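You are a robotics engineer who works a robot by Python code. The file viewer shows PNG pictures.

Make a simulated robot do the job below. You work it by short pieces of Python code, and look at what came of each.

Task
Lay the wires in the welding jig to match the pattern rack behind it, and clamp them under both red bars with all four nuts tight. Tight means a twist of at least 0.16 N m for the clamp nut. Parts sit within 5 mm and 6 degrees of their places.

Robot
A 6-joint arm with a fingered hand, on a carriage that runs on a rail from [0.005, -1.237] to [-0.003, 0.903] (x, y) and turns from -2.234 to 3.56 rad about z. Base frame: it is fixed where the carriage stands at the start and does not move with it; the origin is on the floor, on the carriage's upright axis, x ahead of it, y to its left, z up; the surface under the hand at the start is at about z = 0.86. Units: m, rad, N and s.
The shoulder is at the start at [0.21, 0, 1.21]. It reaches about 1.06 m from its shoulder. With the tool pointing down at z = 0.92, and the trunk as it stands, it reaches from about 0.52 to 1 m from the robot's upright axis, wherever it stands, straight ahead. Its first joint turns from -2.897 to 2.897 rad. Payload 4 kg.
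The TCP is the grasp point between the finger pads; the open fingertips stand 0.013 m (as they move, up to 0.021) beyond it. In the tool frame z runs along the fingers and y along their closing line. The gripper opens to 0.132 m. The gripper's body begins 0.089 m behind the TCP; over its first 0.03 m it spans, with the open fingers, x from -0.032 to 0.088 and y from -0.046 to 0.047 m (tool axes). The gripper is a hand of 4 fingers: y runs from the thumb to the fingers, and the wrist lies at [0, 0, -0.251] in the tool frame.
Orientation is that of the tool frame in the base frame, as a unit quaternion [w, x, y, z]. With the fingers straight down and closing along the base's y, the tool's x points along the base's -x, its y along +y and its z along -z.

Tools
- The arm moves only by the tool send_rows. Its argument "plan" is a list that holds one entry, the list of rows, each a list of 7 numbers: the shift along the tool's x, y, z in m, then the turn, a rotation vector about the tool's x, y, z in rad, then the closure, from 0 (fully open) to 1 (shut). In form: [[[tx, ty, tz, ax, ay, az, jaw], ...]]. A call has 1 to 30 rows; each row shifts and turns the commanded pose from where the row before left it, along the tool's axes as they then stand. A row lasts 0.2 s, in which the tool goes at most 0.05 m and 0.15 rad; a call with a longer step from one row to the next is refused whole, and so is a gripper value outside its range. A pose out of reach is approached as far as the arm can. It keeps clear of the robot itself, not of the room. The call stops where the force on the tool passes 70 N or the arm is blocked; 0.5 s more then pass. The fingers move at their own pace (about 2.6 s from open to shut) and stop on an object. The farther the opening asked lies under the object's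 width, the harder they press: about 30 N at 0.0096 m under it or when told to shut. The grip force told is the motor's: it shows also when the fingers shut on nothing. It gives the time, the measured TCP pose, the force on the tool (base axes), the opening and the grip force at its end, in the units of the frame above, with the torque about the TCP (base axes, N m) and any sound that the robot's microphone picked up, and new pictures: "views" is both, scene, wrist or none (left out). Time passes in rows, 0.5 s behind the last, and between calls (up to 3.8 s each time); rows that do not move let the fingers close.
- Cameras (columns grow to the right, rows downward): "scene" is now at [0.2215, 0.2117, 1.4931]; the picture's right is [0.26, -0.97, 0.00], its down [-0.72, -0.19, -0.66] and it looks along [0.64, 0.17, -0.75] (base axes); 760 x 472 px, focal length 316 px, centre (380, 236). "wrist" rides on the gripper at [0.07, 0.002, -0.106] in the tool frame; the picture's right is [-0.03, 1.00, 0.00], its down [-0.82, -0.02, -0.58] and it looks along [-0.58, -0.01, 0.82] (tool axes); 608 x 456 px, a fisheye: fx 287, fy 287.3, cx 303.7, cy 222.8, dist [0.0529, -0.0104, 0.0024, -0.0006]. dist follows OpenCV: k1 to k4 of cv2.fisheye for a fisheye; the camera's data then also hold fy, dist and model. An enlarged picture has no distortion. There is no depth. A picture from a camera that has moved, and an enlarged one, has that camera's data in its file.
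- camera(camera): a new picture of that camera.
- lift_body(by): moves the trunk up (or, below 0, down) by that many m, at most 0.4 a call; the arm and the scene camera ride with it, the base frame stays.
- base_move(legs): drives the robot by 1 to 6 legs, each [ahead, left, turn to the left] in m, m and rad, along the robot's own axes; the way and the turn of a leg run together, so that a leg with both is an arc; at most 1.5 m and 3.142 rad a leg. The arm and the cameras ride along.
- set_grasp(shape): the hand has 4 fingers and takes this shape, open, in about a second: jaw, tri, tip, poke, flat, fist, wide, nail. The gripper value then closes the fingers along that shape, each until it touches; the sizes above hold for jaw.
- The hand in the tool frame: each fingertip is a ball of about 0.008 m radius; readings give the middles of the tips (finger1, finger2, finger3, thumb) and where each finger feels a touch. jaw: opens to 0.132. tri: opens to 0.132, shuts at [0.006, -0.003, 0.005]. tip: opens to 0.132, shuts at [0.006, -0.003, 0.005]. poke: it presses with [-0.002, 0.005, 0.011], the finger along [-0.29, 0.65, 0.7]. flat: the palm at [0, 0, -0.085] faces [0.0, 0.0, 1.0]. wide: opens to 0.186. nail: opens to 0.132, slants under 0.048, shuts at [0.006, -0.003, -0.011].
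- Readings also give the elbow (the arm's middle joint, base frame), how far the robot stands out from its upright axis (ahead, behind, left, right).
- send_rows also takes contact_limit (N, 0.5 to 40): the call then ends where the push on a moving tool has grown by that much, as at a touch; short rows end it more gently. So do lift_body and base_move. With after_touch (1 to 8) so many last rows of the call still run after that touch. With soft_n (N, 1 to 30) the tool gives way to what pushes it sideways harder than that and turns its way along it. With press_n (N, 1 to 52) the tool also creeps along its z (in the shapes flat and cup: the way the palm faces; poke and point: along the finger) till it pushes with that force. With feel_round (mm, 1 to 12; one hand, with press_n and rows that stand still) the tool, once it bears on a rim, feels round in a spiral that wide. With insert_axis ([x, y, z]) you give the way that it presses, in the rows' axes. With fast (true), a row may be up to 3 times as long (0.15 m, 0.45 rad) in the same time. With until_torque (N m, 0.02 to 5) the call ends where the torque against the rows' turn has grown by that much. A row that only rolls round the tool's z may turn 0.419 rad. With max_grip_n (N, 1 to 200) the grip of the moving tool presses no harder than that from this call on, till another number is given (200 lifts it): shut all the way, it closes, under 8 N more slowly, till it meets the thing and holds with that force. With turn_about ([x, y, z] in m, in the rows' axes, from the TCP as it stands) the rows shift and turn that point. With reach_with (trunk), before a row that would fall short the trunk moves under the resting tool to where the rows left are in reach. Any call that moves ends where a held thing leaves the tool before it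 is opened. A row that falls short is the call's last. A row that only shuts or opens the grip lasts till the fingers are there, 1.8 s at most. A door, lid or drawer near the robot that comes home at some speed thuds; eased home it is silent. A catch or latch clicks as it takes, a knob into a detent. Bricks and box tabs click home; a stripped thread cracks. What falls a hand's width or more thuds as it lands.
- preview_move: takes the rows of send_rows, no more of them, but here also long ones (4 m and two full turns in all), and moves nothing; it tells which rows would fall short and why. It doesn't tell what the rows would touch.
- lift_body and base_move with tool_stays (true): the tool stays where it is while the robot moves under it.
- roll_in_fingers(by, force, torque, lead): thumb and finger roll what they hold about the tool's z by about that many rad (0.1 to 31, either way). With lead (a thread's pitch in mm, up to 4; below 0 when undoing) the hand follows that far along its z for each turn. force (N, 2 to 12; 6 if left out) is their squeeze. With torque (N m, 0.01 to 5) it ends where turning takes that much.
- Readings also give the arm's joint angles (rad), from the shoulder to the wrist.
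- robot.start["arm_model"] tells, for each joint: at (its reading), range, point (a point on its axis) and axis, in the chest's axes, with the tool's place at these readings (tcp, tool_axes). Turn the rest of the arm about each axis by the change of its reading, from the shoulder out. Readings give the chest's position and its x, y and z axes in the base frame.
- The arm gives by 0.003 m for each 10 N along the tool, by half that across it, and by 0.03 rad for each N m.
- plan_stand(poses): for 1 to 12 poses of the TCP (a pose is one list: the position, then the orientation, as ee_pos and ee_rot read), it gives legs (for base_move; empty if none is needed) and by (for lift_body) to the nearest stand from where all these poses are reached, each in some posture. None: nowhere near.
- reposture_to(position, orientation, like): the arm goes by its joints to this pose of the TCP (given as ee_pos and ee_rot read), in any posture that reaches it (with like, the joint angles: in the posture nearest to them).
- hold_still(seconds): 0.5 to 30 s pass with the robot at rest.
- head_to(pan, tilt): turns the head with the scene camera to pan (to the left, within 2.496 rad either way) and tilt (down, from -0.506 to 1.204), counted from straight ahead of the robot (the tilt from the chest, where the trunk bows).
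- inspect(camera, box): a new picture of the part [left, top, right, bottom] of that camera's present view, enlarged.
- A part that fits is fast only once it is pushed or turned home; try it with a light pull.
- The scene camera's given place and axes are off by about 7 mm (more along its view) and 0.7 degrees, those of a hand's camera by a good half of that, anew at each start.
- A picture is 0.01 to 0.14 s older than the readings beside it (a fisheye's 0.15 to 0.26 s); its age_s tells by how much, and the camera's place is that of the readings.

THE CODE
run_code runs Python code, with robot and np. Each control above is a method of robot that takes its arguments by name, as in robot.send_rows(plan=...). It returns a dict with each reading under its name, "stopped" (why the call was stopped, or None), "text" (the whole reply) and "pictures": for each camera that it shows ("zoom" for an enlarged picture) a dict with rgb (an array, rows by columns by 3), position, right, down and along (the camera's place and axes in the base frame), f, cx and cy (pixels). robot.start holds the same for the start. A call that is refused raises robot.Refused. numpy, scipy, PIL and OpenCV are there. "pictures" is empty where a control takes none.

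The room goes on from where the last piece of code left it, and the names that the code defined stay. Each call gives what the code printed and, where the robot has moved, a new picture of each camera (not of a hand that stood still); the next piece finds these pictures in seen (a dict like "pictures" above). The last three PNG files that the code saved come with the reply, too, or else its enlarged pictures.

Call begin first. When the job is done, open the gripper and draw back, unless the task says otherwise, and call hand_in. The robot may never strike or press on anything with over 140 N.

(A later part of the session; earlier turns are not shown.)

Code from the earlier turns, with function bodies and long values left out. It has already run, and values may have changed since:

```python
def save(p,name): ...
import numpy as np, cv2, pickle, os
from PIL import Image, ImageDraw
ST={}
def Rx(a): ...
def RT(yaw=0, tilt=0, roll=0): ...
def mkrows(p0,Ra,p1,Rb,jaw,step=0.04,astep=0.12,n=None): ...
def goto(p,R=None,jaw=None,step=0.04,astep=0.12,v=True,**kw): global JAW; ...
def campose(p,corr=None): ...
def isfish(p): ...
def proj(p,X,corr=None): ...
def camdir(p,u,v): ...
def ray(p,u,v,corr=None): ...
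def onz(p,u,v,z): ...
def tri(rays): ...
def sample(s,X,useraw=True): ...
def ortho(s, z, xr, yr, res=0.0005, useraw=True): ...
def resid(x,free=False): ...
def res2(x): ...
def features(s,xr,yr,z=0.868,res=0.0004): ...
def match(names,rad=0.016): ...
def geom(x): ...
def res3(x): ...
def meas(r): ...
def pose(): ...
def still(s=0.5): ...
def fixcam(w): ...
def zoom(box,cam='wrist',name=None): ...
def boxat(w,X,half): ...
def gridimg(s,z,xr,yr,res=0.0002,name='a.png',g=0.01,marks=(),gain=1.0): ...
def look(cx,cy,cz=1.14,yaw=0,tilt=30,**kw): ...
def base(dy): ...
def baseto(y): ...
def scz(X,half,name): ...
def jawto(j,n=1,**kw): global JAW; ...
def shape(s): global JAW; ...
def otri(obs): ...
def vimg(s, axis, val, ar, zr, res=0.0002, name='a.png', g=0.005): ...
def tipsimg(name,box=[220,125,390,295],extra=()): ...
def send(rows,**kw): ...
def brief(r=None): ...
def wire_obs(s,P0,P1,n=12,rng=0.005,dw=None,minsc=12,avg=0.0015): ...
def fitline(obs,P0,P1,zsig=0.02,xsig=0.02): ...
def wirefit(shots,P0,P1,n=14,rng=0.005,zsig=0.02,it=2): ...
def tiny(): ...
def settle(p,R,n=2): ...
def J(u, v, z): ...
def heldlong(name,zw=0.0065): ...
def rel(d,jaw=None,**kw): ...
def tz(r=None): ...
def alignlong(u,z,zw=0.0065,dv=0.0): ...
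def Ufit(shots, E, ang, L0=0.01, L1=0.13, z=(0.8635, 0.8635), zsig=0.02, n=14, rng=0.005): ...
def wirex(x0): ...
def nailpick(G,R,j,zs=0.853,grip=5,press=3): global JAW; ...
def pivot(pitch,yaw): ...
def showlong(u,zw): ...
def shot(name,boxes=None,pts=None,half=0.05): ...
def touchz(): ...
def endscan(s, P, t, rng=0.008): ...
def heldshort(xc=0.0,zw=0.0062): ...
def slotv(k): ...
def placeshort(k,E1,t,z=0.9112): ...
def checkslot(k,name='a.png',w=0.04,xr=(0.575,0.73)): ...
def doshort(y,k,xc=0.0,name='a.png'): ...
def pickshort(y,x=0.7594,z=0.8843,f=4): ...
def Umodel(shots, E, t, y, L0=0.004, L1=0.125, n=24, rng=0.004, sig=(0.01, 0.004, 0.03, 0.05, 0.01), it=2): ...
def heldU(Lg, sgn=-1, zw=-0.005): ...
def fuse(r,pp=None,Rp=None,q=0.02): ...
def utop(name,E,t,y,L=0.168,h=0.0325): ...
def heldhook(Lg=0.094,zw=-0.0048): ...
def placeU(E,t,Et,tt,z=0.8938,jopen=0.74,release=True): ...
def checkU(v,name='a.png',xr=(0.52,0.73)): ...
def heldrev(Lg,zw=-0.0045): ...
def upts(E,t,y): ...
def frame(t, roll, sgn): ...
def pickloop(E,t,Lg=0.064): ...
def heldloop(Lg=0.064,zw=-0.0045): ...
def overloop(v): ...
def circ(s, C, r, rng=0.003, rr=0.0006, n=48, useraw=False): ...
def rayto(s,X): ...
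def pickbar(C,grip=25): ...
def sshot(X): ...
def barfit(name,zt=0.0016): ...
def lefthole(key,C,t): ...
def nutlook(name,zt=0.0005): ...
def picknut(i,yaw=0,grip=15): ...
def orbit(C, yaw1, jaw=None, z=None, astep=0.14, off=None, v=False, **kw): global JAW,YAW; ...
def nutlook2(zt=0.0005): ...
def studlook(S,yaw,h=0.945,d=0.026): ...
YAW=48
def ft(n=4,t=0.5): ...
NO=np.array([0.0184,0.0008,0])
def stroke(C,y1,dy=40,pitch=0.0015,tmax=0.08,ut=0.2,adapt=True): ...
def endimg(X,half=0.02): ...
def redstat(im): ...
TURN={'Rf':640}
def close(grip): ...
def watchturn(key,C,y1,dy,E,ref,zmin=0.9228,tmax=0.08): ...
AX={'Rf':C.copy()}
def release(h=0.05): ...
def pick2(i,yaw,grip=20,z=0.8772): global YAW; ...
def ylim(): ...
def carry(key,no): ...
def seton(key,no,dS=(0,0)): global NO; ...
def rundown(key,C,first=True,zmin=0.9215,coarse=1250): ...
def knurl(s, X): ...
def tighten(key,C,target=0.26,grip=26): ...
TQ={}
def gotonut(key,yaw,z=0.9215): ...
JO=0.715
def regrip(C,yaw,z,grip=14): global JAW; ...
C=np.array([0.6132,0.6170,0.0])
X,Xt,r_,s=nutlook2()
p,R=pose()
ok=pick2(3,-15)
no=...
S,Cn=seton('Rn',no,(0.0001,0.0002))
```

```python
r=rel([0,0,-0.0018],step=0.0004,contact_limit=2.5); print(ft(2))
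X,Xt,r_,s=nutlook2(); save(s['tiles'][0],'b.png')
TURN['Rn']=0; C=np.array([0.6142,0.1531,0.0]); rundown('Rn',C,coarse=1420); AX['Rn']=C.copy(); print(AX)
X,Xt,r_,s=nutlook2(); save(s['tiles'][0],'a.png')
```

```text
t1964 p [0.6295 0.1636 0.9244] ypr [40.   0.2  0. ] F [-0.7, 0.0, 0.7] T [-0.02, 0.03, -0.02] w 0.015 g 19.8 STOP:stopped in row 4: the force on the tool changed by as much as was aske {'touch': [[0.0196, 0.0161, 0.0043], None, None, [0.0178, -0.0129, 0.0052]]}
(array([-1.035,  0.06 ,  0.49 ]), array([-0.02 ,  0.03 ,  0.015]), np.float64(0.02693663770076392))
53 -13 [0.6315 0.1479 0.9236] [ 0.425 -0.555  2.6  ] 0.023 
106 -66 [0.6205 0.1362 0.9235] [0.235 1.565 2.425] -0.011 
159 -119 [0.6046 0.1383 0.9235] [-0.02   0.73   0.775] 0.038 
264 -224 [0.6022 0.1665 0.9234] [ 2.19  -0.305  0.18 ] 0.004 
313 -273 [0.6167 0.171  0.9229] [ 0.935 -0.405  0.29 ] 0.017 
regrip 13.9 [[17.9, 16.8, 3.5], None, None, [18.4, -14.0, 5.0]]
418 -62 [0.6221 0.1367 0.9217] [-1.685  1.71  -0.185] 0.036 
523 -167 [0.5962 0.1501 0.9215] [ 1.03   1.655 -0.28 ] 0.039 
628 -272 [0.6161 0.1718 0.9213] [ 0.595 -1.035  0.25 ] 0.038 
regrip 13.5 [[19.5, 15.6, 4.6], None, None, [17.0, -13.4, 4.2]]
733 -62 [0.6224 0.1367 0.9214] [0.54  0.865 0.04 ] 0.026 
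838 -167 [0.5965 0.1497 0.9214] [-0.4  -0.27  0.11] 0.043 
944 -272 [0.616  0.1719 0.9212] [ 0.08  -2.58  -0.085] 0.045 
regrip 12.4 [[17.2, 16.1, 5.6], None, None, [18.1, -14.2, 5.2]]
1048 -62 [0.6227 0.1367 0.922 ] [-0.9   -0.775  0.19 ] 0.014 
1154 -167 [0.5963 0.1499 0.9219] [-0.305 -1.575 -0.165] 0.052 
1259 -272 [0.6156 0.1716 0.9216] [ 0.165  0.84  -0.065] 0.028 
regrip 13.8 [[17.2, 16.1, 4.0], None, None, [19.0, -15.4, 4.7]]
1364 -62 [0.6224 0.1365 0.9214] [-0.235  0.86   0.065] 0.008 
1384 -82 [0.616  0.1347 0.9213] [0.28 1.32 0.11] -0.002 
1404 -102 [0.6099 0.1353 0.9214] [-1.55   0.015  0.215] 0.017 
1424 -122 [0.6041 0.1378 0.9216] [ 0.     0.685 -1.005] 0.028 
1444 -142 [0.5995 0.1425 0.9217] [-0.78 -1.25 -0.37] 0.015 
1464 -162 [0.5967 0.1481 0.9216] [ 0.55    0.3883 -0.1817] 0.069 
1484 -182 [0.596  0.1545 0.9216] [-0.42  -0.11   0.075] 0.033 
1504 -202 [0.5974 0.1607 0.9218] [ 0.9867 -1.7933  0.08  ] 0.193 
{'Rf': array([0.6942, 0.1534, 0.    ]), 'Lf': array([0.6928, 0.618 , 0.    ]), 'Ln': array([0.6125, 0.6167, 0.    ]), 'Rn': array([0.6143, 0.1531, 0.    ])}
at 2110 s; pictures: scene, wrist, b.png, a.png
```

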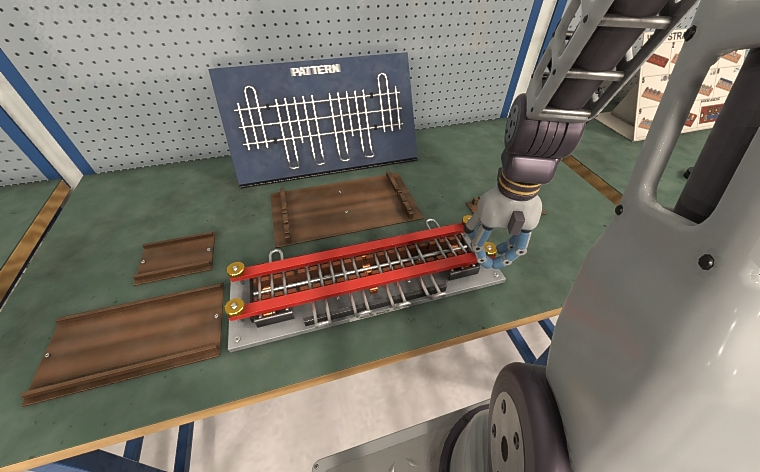

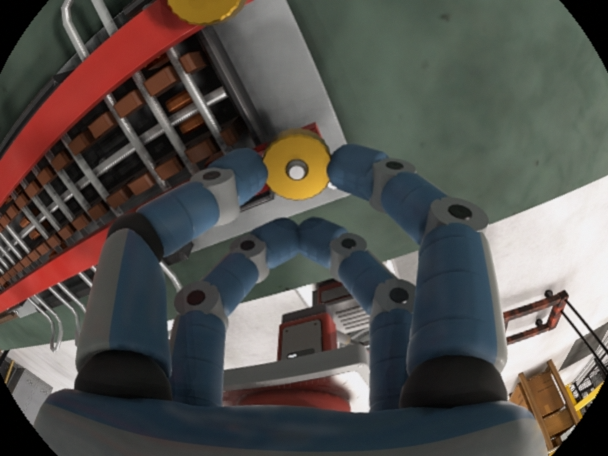

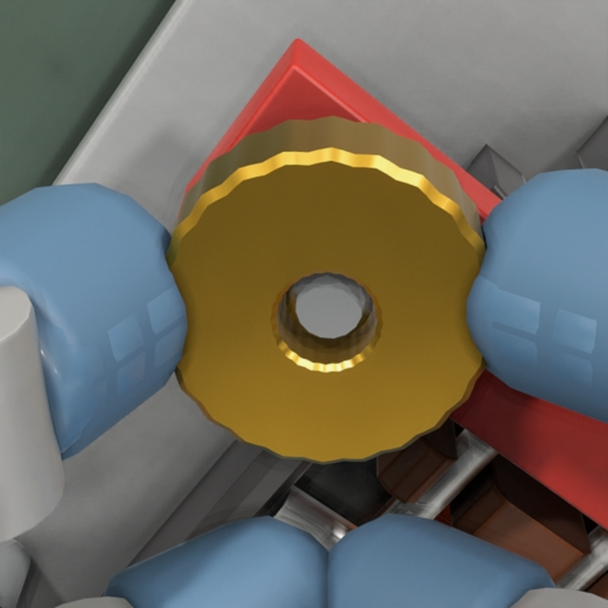

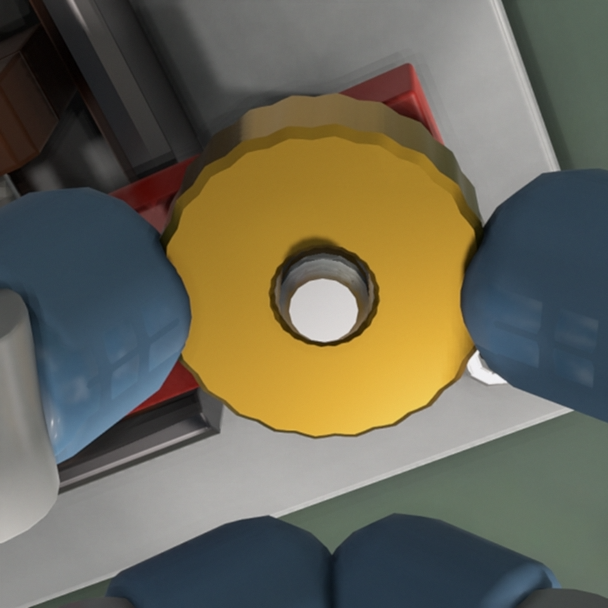

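```python
TQ['Rn']=tighten('Rn',C,0.27)
C,r=gotonut('Ln',-40)
if not r['stopped']:
    close(26); TQ['Ln']=tighten('Ln',C,0.27)
    X,Xt,r_,s=nutlook2(); save(s['tiles'][0],'a.png')
print(TQ)
```

```text
start 0.22 [ 0.315   0.6588 -0.04  ] 26.1 [[17.9, 16.2, 4.3], None, None, [18.6, -14.1, 3.2]]
1512 -210 [ 0.651  1.217 -0.352] 0.29   [[17.1, 16.1, 4.1], None, None, [18.9, -13.7, 4.2]]
released 0.0365 None
nut seen [0.6124 0.6187 0.9193] 0.014599999999999997 [0.6125 0.6167 0.    ]
t2142 p [0.626  0.6044 0.9216] ypr [-40.  -0.   0.] F [0.0, 0.2, 1.1] T [0.0, -0.03, -0.02] w 0.0365 g 0.0  
start -0.009 [-2.7425  2.4237 -0.0012] 26.5 [[17.3, 15.8, 4.9], None, None, [17.3, -12.6, 4.0]]
1473 -50 [-2.777  1.515  0.486] -0.024   [[19.2, 16.1, 4.8], None, None, [18.5, -13.4, 4.2]]
t2159 p [0.6215 0.5994 0.9214] ypr [-59.7   0.2  -0.1] F [-1.0, -0.7, 0.1] T [0.01, 0.0, 0.16] w 0.0162 g 25.8 STOP:stopped in row 5: the torque grew by the amount asked; the commanded p {'touch': [[0.0181, 0.0159, 0.0043], None, None, [0.0183, -0.0131, 0.0039]]}
1482 -60 [-0.042 -0.489 -0.037] 0.167   [[18.1, 16.4, 5.5], None, None, [18.4, -12.4, 3.7]]
1492 -70 [-2.398 -1.296  0.151] 0.248   [[17.3, 15.8, 4.8], None, None, [19.7, -13.0, 4.2]]
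1496 -73 [-0.31  -1.146  0.694] 0.27   [[18.0, 16.0, 4.7], None, None, [19.7, -13.1, 4.1]]
{'Lf': np.float64(0.28503198934455853), 'Rf': np.float64(0.26468042293028277), 'Rn': np.float64(0.2896396439658617), 'Ln': np.float64(0.27001945632473995)}
at 2177 s; pictures: scene, wrist, a.png
```

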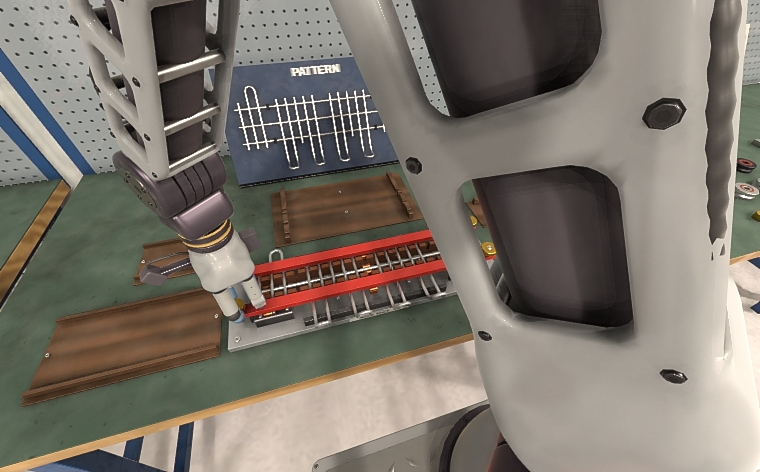

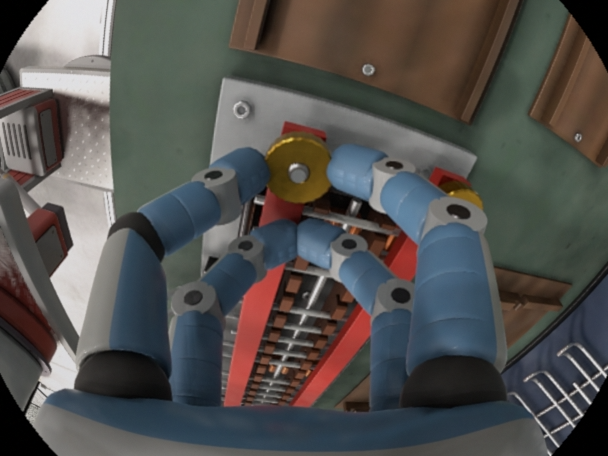

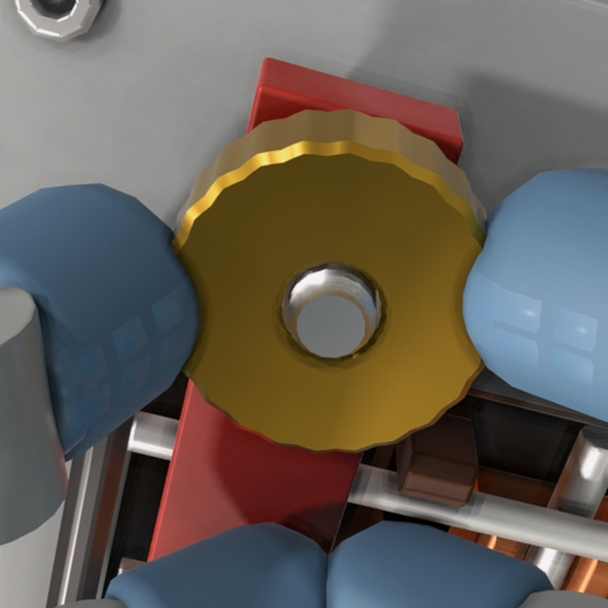

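```python
from scipy.ndimage import map_coordinates, gaussian_filter
def phase(C,ztop=0.9195,dbg=None):
    p,R=pose(); N=np.array([C[0],C[1],ztop]); s=shot('ph',pts=[N],half=0.022)
    X,r_,I=circ(s,N,0.0146,rng=0.003,rr=0.0003,n=96)
    res=0.00005;h=0.018; im,m=ortho(s,ztop,(X[0]-h,X[0]+h),(X[1]-h,X[1]+h),res)
    f=gaussian_filter(np.sqrt(im.astype(float)),(1.5,1.5,0))
    ax=np.arctan2(R[1,0],R[0,0]); rs=np.arange(0.0136,0.0158,0.00003); out=[]
    th=ax+np.pi+np.radians(np.arange(-60,60,0.5))
    u=(h-np.outer(np.sin(th),rs))/res; v=(h-np.outer(np.cos(th),rs))/res
    Pm=np.stack([map_coordinates(f[...,c],[v,u],order=1) for c in range(3)],-1)
    g=np.linalg.norm(np.gradient(Pm,axis=1),axis=2)**3; e=(g*rs).sum(1)/g.sum(1)
    e=e-gaussian_filter(e,15,mode='nearest'); e=np.clip(e,-0.0003,0.0003); c=(e*np.exp(1j*24*th)).mean()
    if dbg: Image.fromarray(im).save(dbg)
    return round(float(np.degrees(np.angle(c))/24%15),1), round(abs(c)*2e3,3)
print(YAW,phase(C,dbg='a.png'),phase(C))
for k in range(7):
    r=orbit(C,YAW+3,off=NO.copy(),astep=0.03); F,T,tq=ft(8); print(round(YAW,1),F,round(tq,3),phase(C))
    if tq<0.04: break
jawto(JO,4,max_grip_n=200); print('open',ST['gripper_width'],round(ft(10)[2],3),phase(C,dbg='b.png'))
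```

```text
-73.10953375409414 (9.0, np.float64(0.118)) (9.0, np.float64(0.118))
-70.2 [-2.1975  0.76    2.055 ] 0.178 (9.0, np.float64(0.122))
-67.2 [0.2625 1.01   0.005 ] 0.016 (8.9, np.float64(0.12))
open 0.0399 0.0 (9.3, np.float64(0.128))
at 2197 s; pictures: scene, wrist, a.png, b.png
```

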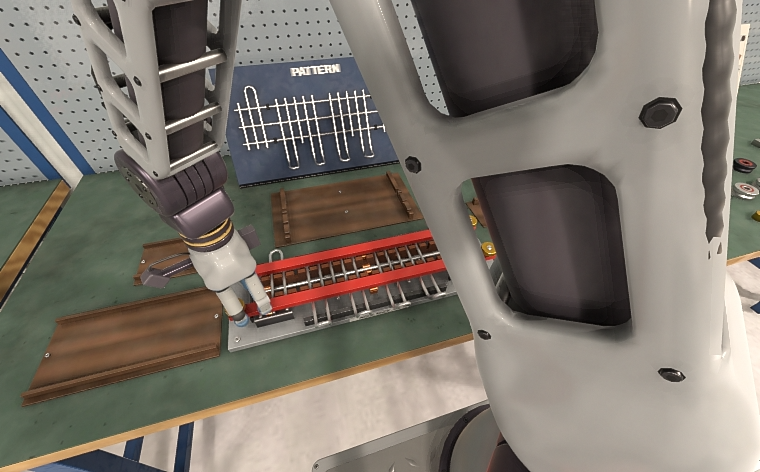

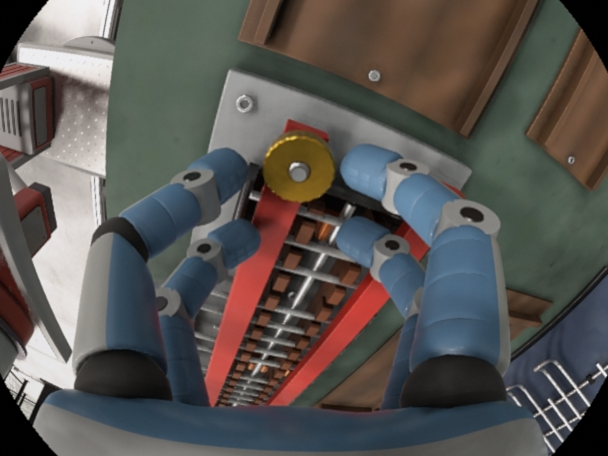

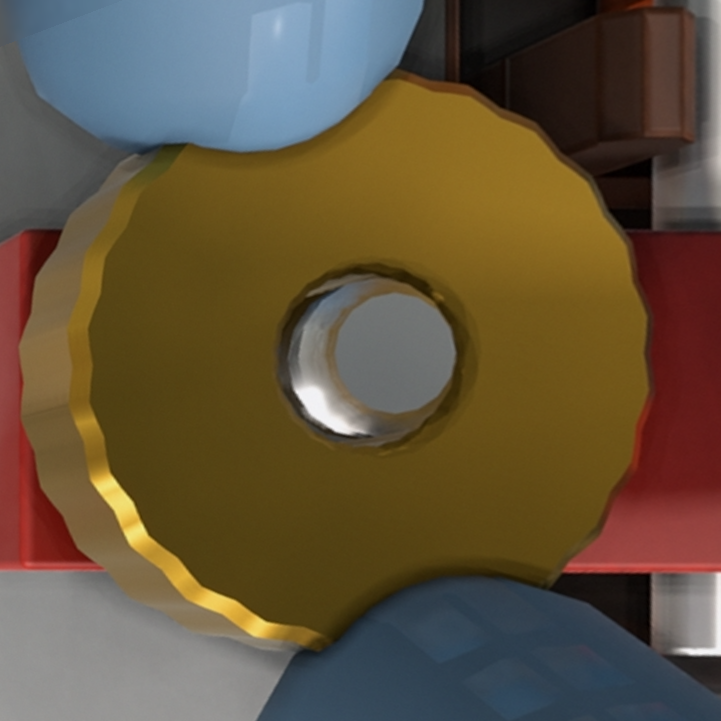

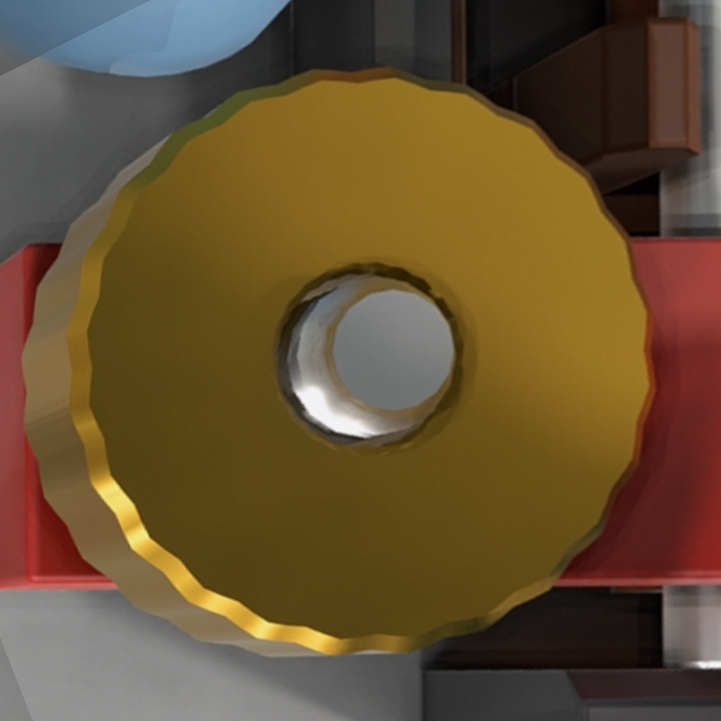

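```python
PH={'Ln':9.3}
def verify(key,yaw,target=0.265):
    C,r=gotonut(key,yaw)
    if r['stopped']: return
    # centre the pinch on the nut as seen
    p,R=pose(); N=np.array([C[0],C[1],0.9193]); s=shot('np',pts=[N],half=0.025); X,r_,I=circ(s,N,0.0146,rng=0.003,rr=0.0003,n=96)
    Xt=R.T@(X-p); d=Xt-np.array([0.0191,0.0013,0]); d[2]=0; print('in tool',Xt*1000)
    rel(R@d,v=False); p,R=pose(); C=p+R@NO; C[2]=0
    print('open',phase(C))
    close(8); print('8N',round(ft(6)[2],3),phase(C))
    close(16); print('16N',round(ft(6)[2],3),phase(C))
    close(26); F,T,tq=ft(6); print('26N',F,round(tq,3),phase(C))
    for k in range(14):
        if tq>target-0.015: break
        r=orbit(C,YAW-(3 if tq<0.12 else 2),off=NO.copy(),astep=0.03); F,T,tq=ft(8); print(round(YAW,1),F,round(tq,3),phase(C),r.get('sound') or '')
    TQ[key]=tq
    for k in range(6):
        r=orbit(C,YAW+(3 if tq>0.2 else 1.5),off=NO.copy(),astep=0.03); F,T,tq=ft(5); print(' unwind',round(YAW,1),round(tq,3))
        if tq<0.11: break
    jawto(JO,4,max_grip_n=200); PH[key]=phase(C)[0]; print('open',ST['gripper_width'],PH[key])
verify('Lf',-60)
```

```text
released 0.0399 None
nut seen [0.6932 0.6182 0.9193] 0.014699999999999996 [0.6928 0.618  0.    ]
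t2207 p [0.7015 0.6019 0.9214] ypr [-60.  -0.  -0.] F [0.5, 0.4, -0.5] T [0.0, -0.03, 0.01] w 0.0399 g 0.1  
in tool [18.6753  0.7576  2.127 ]
open (9.0, np.float64(0.146))
8N -0.025 (9.3, np.float64(0.161))
16N -0.037 (9.4, np.float64(0.16))
26N [-0.155  -0.1733 -0.025 ] -0.094 (9.2, np.float64(0.168))
-63.0 [1.4425 2.0588 0.0275] 0.006 (9.3, np.float64(0.112)) 
-66.0 [1.2462 2.14   0.0263] 0.104 (8.5, np.float64(0.145)) 
-68.9 [ 1.115  2.515 -0.07 ] 0.155 (8.6, np.float64(0.129)) 
-70.8 [ 0.0737 -0.1925 -0.1775] 0.198 (8.1, np.float64(0.112)) 
-72.8 [-0.4738 -0.7312  0.0063] 0.227 (8.0, np.float64(0.1)) 
-74.7 [ 0.4988 -0.3312 -0.2137] 0.264 (7.4, np.float64(0.075)) 
 unwind -71.8 0.058
open 0.0379 9.0
at 2263 s; pictures: scene, wrist, 3820_zoom.png, 3833_zoom.png, 3844_zoom.png
```

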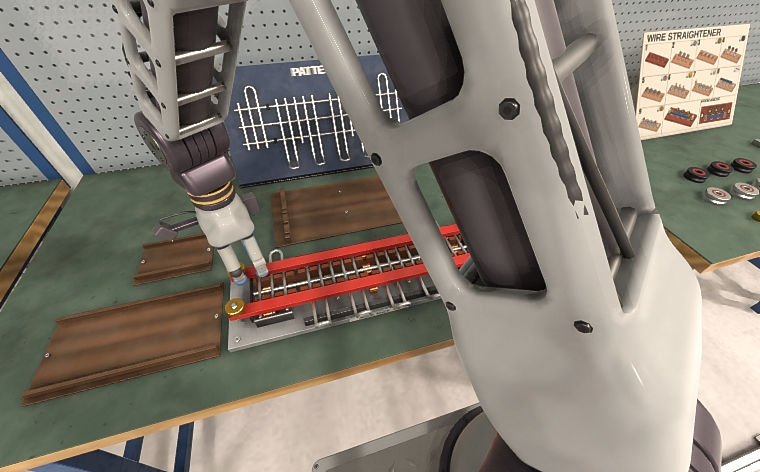

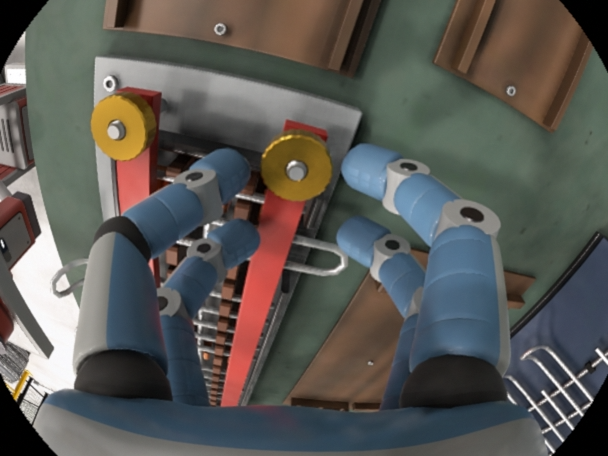

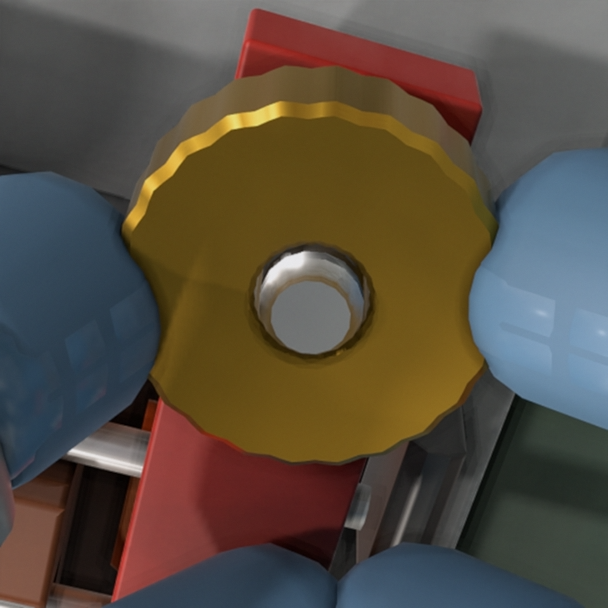

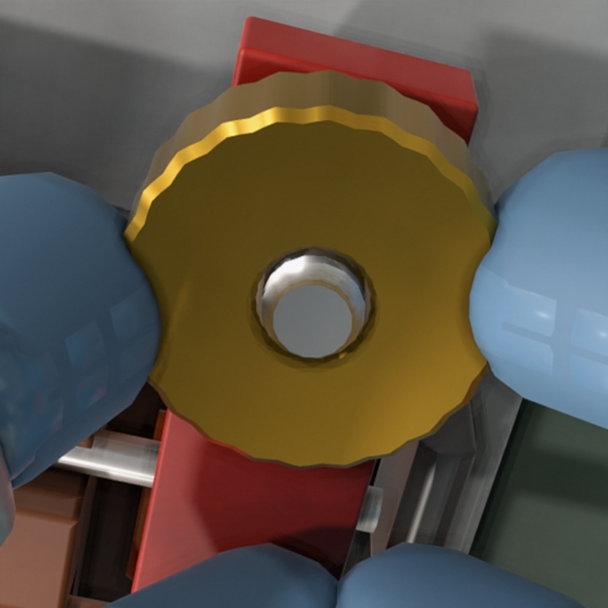

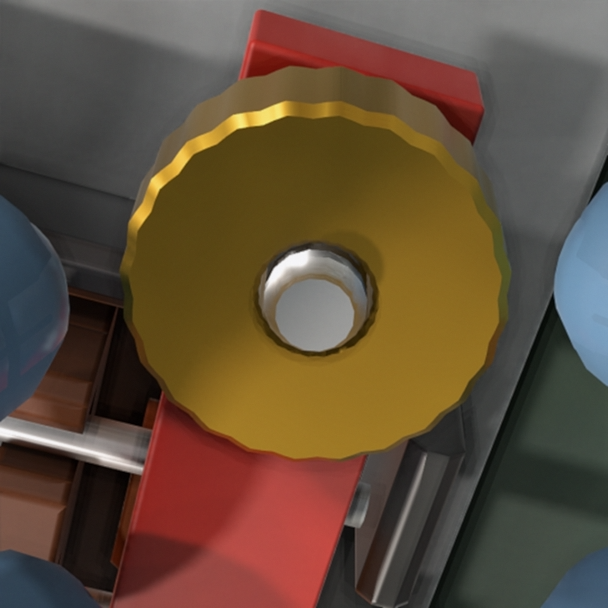

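```python
verify('Rn',-90)
verify('Rf',-90)
tiny()
```

```text
released 0.0379 None
nut seen [0.6153 0.1541 0.9193] 0.014699999999999996 [0.6143 0.1531 0.    ]
t2277 p [0.6138 0.1345 0.9215] ypr [-90.  -0.   0.] F [-0.1, 0.1, -0.3] T [-0.01, 0.01, 0.01] w 0.0379 g 0.1  
in tool [19.9231  1.4895  2.1615]
open (10.3, np.float64(0.12))
8N 0.014 (10.3, np.float64(0.128))
16N 0.066 (10.1, np.float64(0.131))
26N [-0.605   0.5117 -0.005 ] 0.099 (10.0, np.float64(0.132))
-93.0 [ 0.24    6.3975 -0.0713] 0.004 (10.2, np.float64(0.116)) 
-96.0 [1.34   7.6575 0.0225] 0.095 (10.2, np.float64(0.119)) 
-99.0 [2.9238 9.19   0.285 ] 0.171 (10.1, np.float64(0.108)) 
-101.0 [4.175  8.1225 0.07  ] 0.194 (9.9, np.float64(0.129)) 
-103.0 [ 1.9387  4.2338 -0.03  ] 0.024 (10.5, np.float64(0.118)) 
-106.0 [ 0.98    3.0413 -0.0513] 0.042 (10.1, np.float64(0.117)) 
-109.0 [ 1.2525  1.3237 -0.1263] 0.099 (10.6, np.float64(0.119)) 
-112.1 [ 2.7962 -0.2387 -0.2325] 0.184 (10.2, np.float64(0.12)) 
-114.0 [ 2.905  -0.5375 -0.0125] 0.219 (10.1, np.float64(0.123)) 
-116.0 [-0.1812  0.085   0.2387] 0.258 (9.8, np.float64(0.126)) 
 unwind -113.0 0.119
 unwind -111.5 0.039
open 0.0401 10.4
released 0.0401 None
nut seen [0.6947 0.1539 0.9193] 0.014699999999999996 [0.6942 0.1534 0.    ]
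t2368 p [0.6937 0.1349 0.9215] ypr [-90.  -0.   0.] F [-0.3, -0.2, 0.1] T [0.01, -0.01, -0.01] w 0.0401 g 0.0  
in tool [19.4636  1.5432  2.2065]
open (12.1, np.float64(0.123))
8N -0.009 (11.8, np.float64(0.131))
16N -0.043 (12.3, np.float64(0.131))
26N [-0.8367 -0.3483 -0.0467] -0.03 (12.1, np.float64(0.133))
-92.9 [-2.1825  0.6187 -0.0288] 0.077 (11.8, np.float64(0.124)) 
-95.9 [-2.4863 -0.2612 -0.0338] 0.215 (12.2, np.float64(0.125)) 
-97.9 [-1.8812  0.2988 -0.0875] 0.242 (12.4, np.float64(0.125)) 
-99.8 [-2.2875 -0.      0.025 ] 0.276 (11.0, np.float64(0.13)) 
 unwind -96.8 0.162
 unwind -95.3 0.102
open 0.0389 11.3
at 2416 s; pictures: scene, wrist, t.png
```

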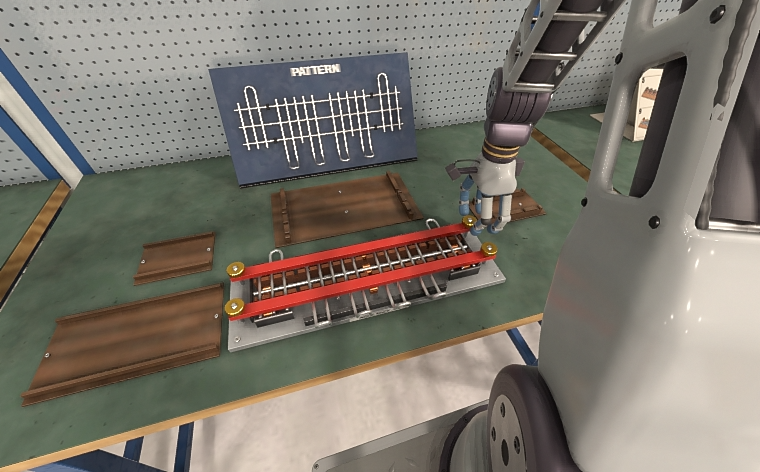

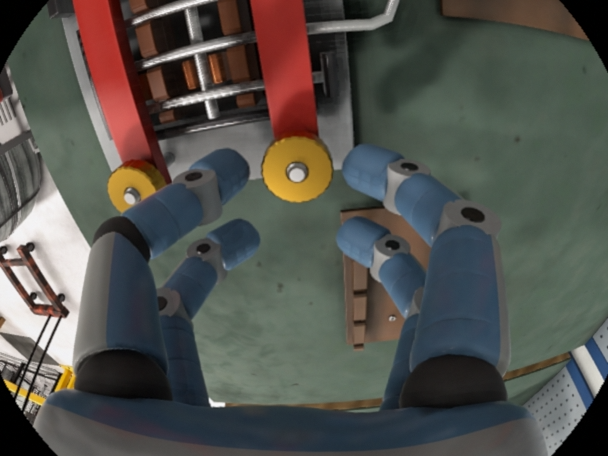

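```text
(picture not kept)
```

```python
release(0.07)
p,R=pose(); orbit(p,0,off=np.zeros(3),astep=0.145); R=RT(0,0); jawto(0.0,8)
outs=[]
for yy in (0.24,0.385,0.53):
    goto([0.70,yy,1.0],R,step=0.03,v=False); s=shot('fin%d'%len(outs),pts=[[0.64,yy-0.04,0.89],[0.64,yy+0.04,0.89],[0.72,yy,0.89],[0.56,yy,0.89]],half=0.065)
    outs.append(gridimg(s,0.890,(0.52,0.78),(yy-0.12,yy+0.12),0.0003,'f%d.png'%len(outs),g=0.02))
```

```text
released 0.0389 None
at 2430 s; pictures: scene, wrist, f0.png, f1.png, f2.png
```

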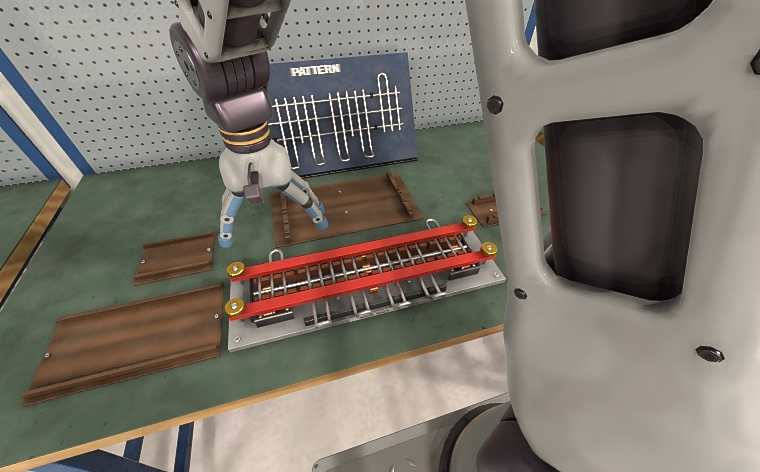

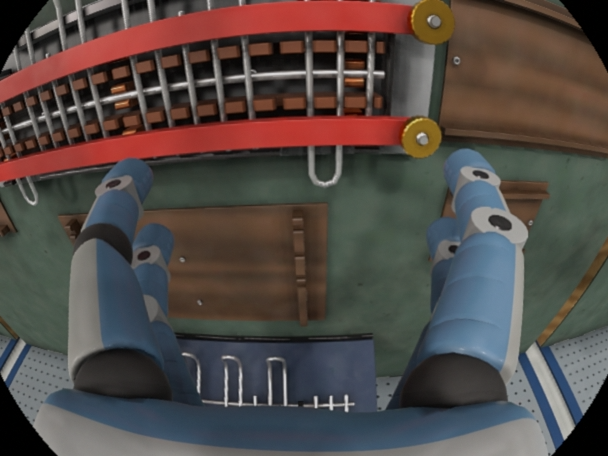

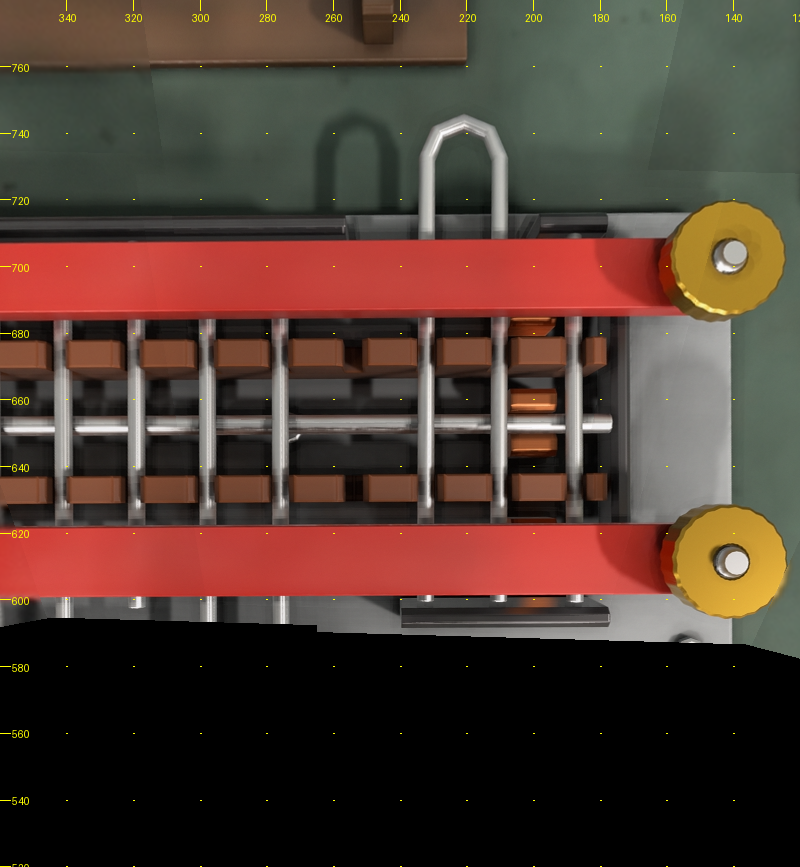

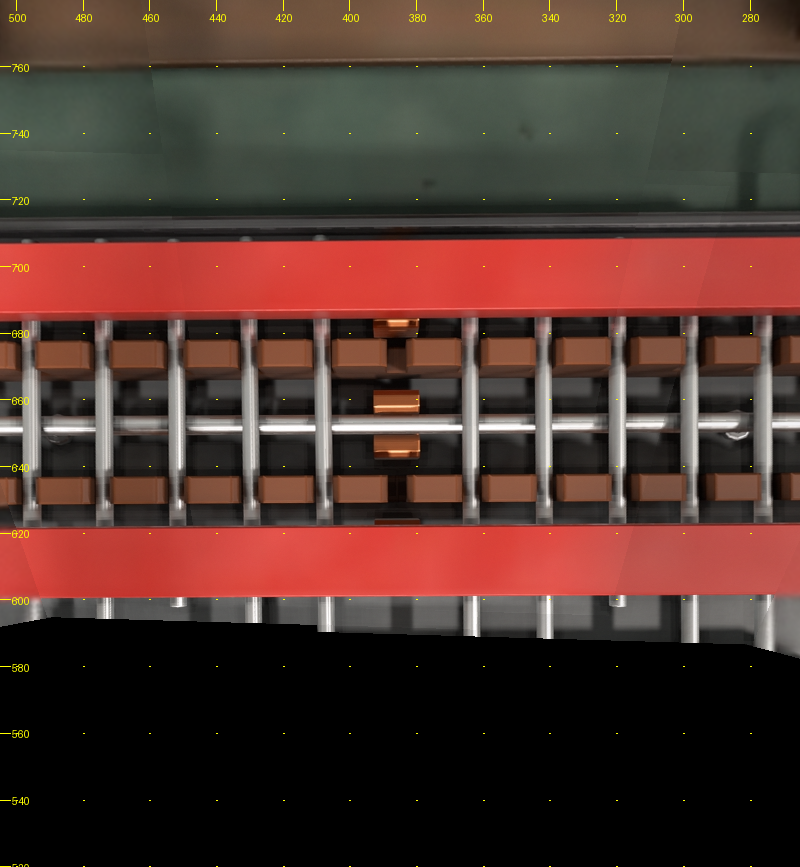

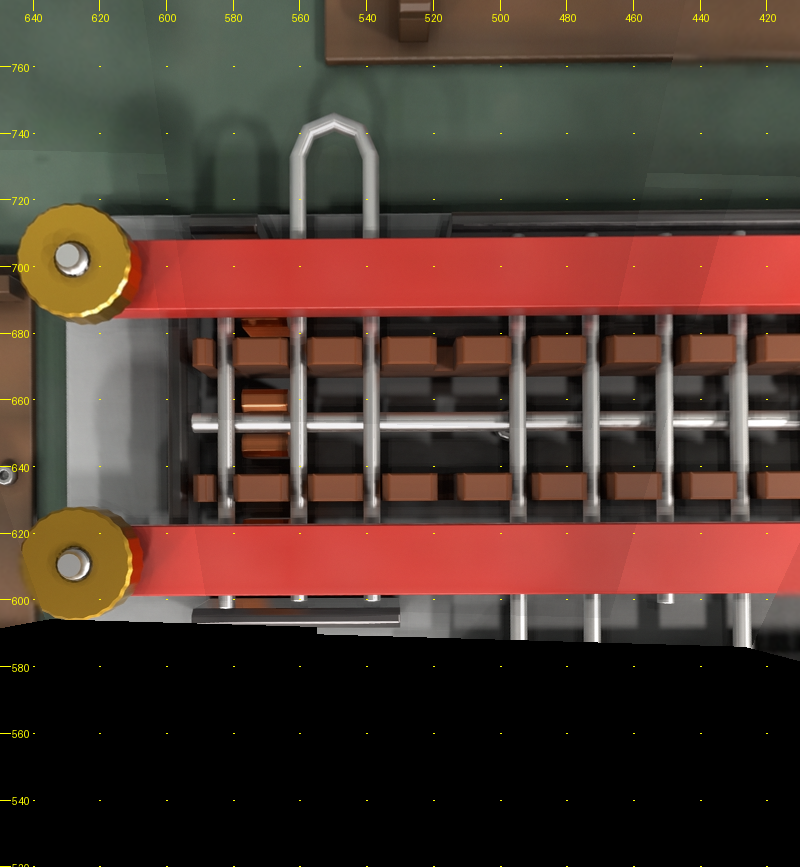

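```python
jawto(JO,8); C=AX['Ln'].copy(); p,R=pose(); goto(np.array([C[0],C[1],0.99])-R@NO,R,step=0.03,v=False)
orbit(C,-67,off=NO.copy()); R=RT(-67); goto(np.array([C[0],C[1],0.945])-R@NO,R,step=0.012,v=False); print('Ln phase',phase(C),PH)
rel([0,0,0.06],step=0.02,v=False); orbit(pose()[0],0,off=np.zeros(3)); R=RT(0); jawto(0.0,8)
goto([0.645,0.385,1.03],R,step=0.03,v=False)
s=shot('finh',pts=[[0.57,0.32,0.89],[0.57,0.45,0.89],[0.66,0.32,0.89],[0.66,0.45,0.89]],half=0.07); gridimg(s,0.890,(0.51,0.73),(0.25,0.52),0.0003,'a.png',g=0.02)
goto([0.66,0.10,1.10],R,step=0.035,v=False); goto([0.62,-0.02,1.12],R,step=0.035)
zoom([215,205,515,360],'scene','b.png'); zoom([200,45,430,195],'scene','c.png'); print(ST['gripper_width'],tz())
```

```text
Ln phase (9.2, np.float64(0.129)) {'Ln': 9.3, 'Lf': 9.0, 'Rn': 10.4, 'Rf': 11.3}
t2452 p [ 0.6196 -0.0195  1.1198] ypr [-0.   0.   0.1] F [-0.3, -0.8, -0.4] T [0.0, 0.01, -0.02] w 0.1313 g 0.1  
0.1313 None
at 2452 s; pictures: scene, wrist, a.png, b.png, c.png
```

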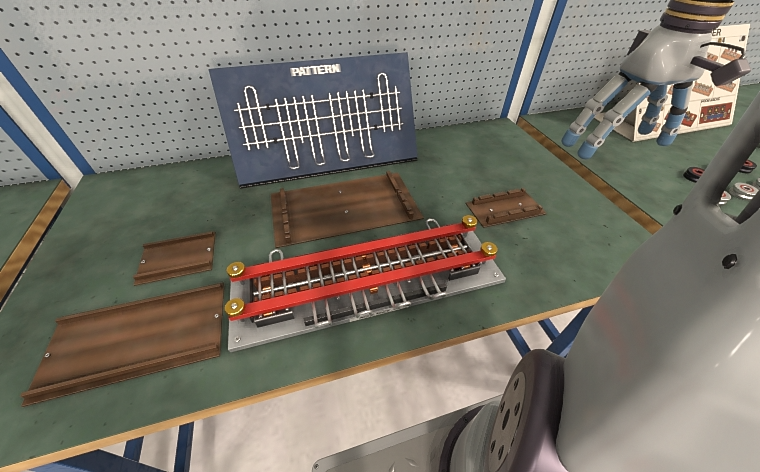

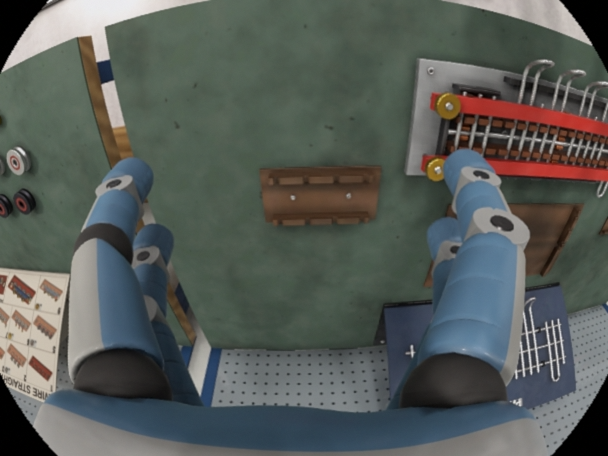

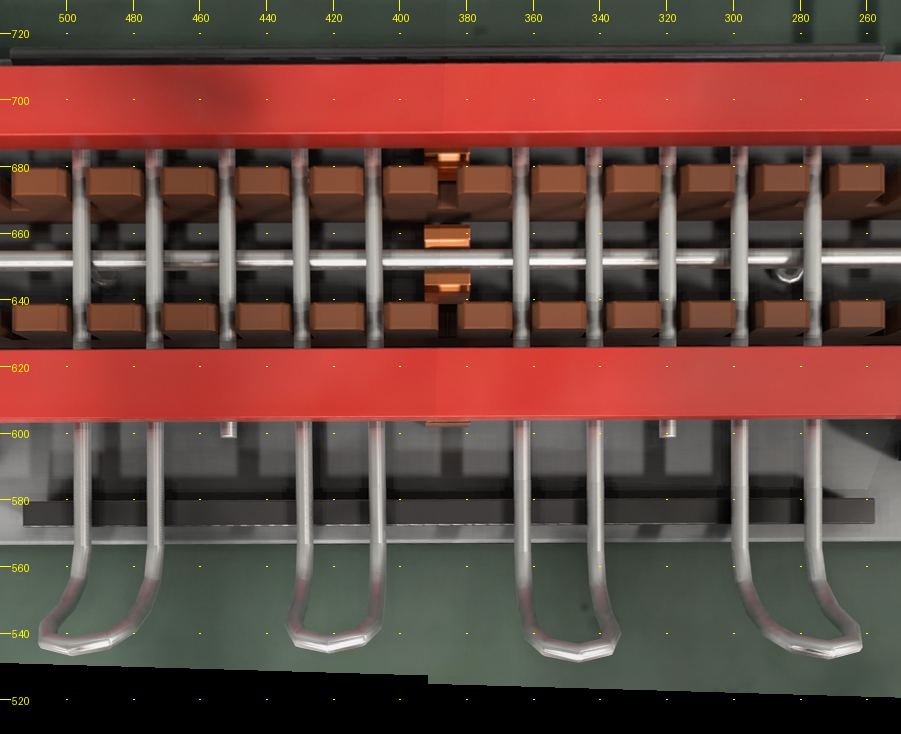

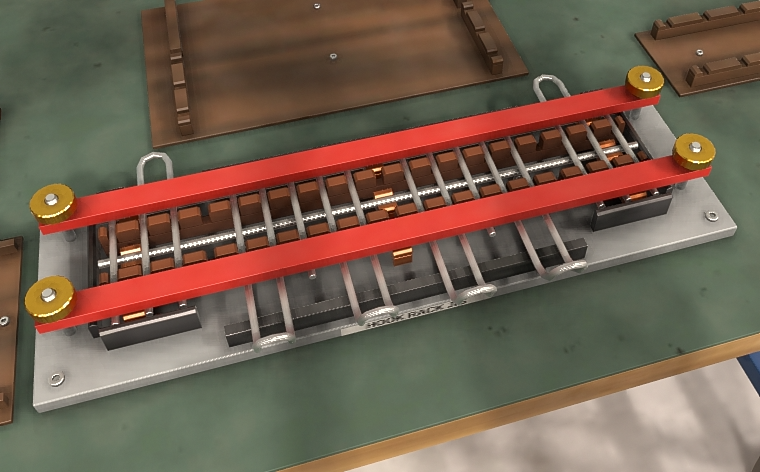

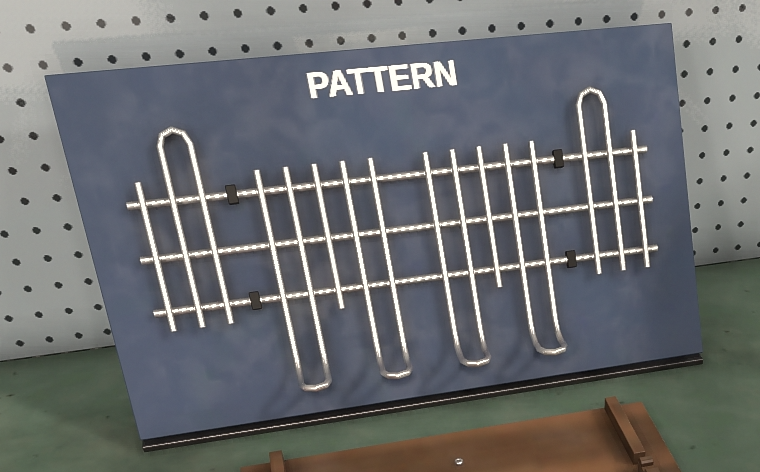

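Request:
hand_in()

```text
Handed in.
```

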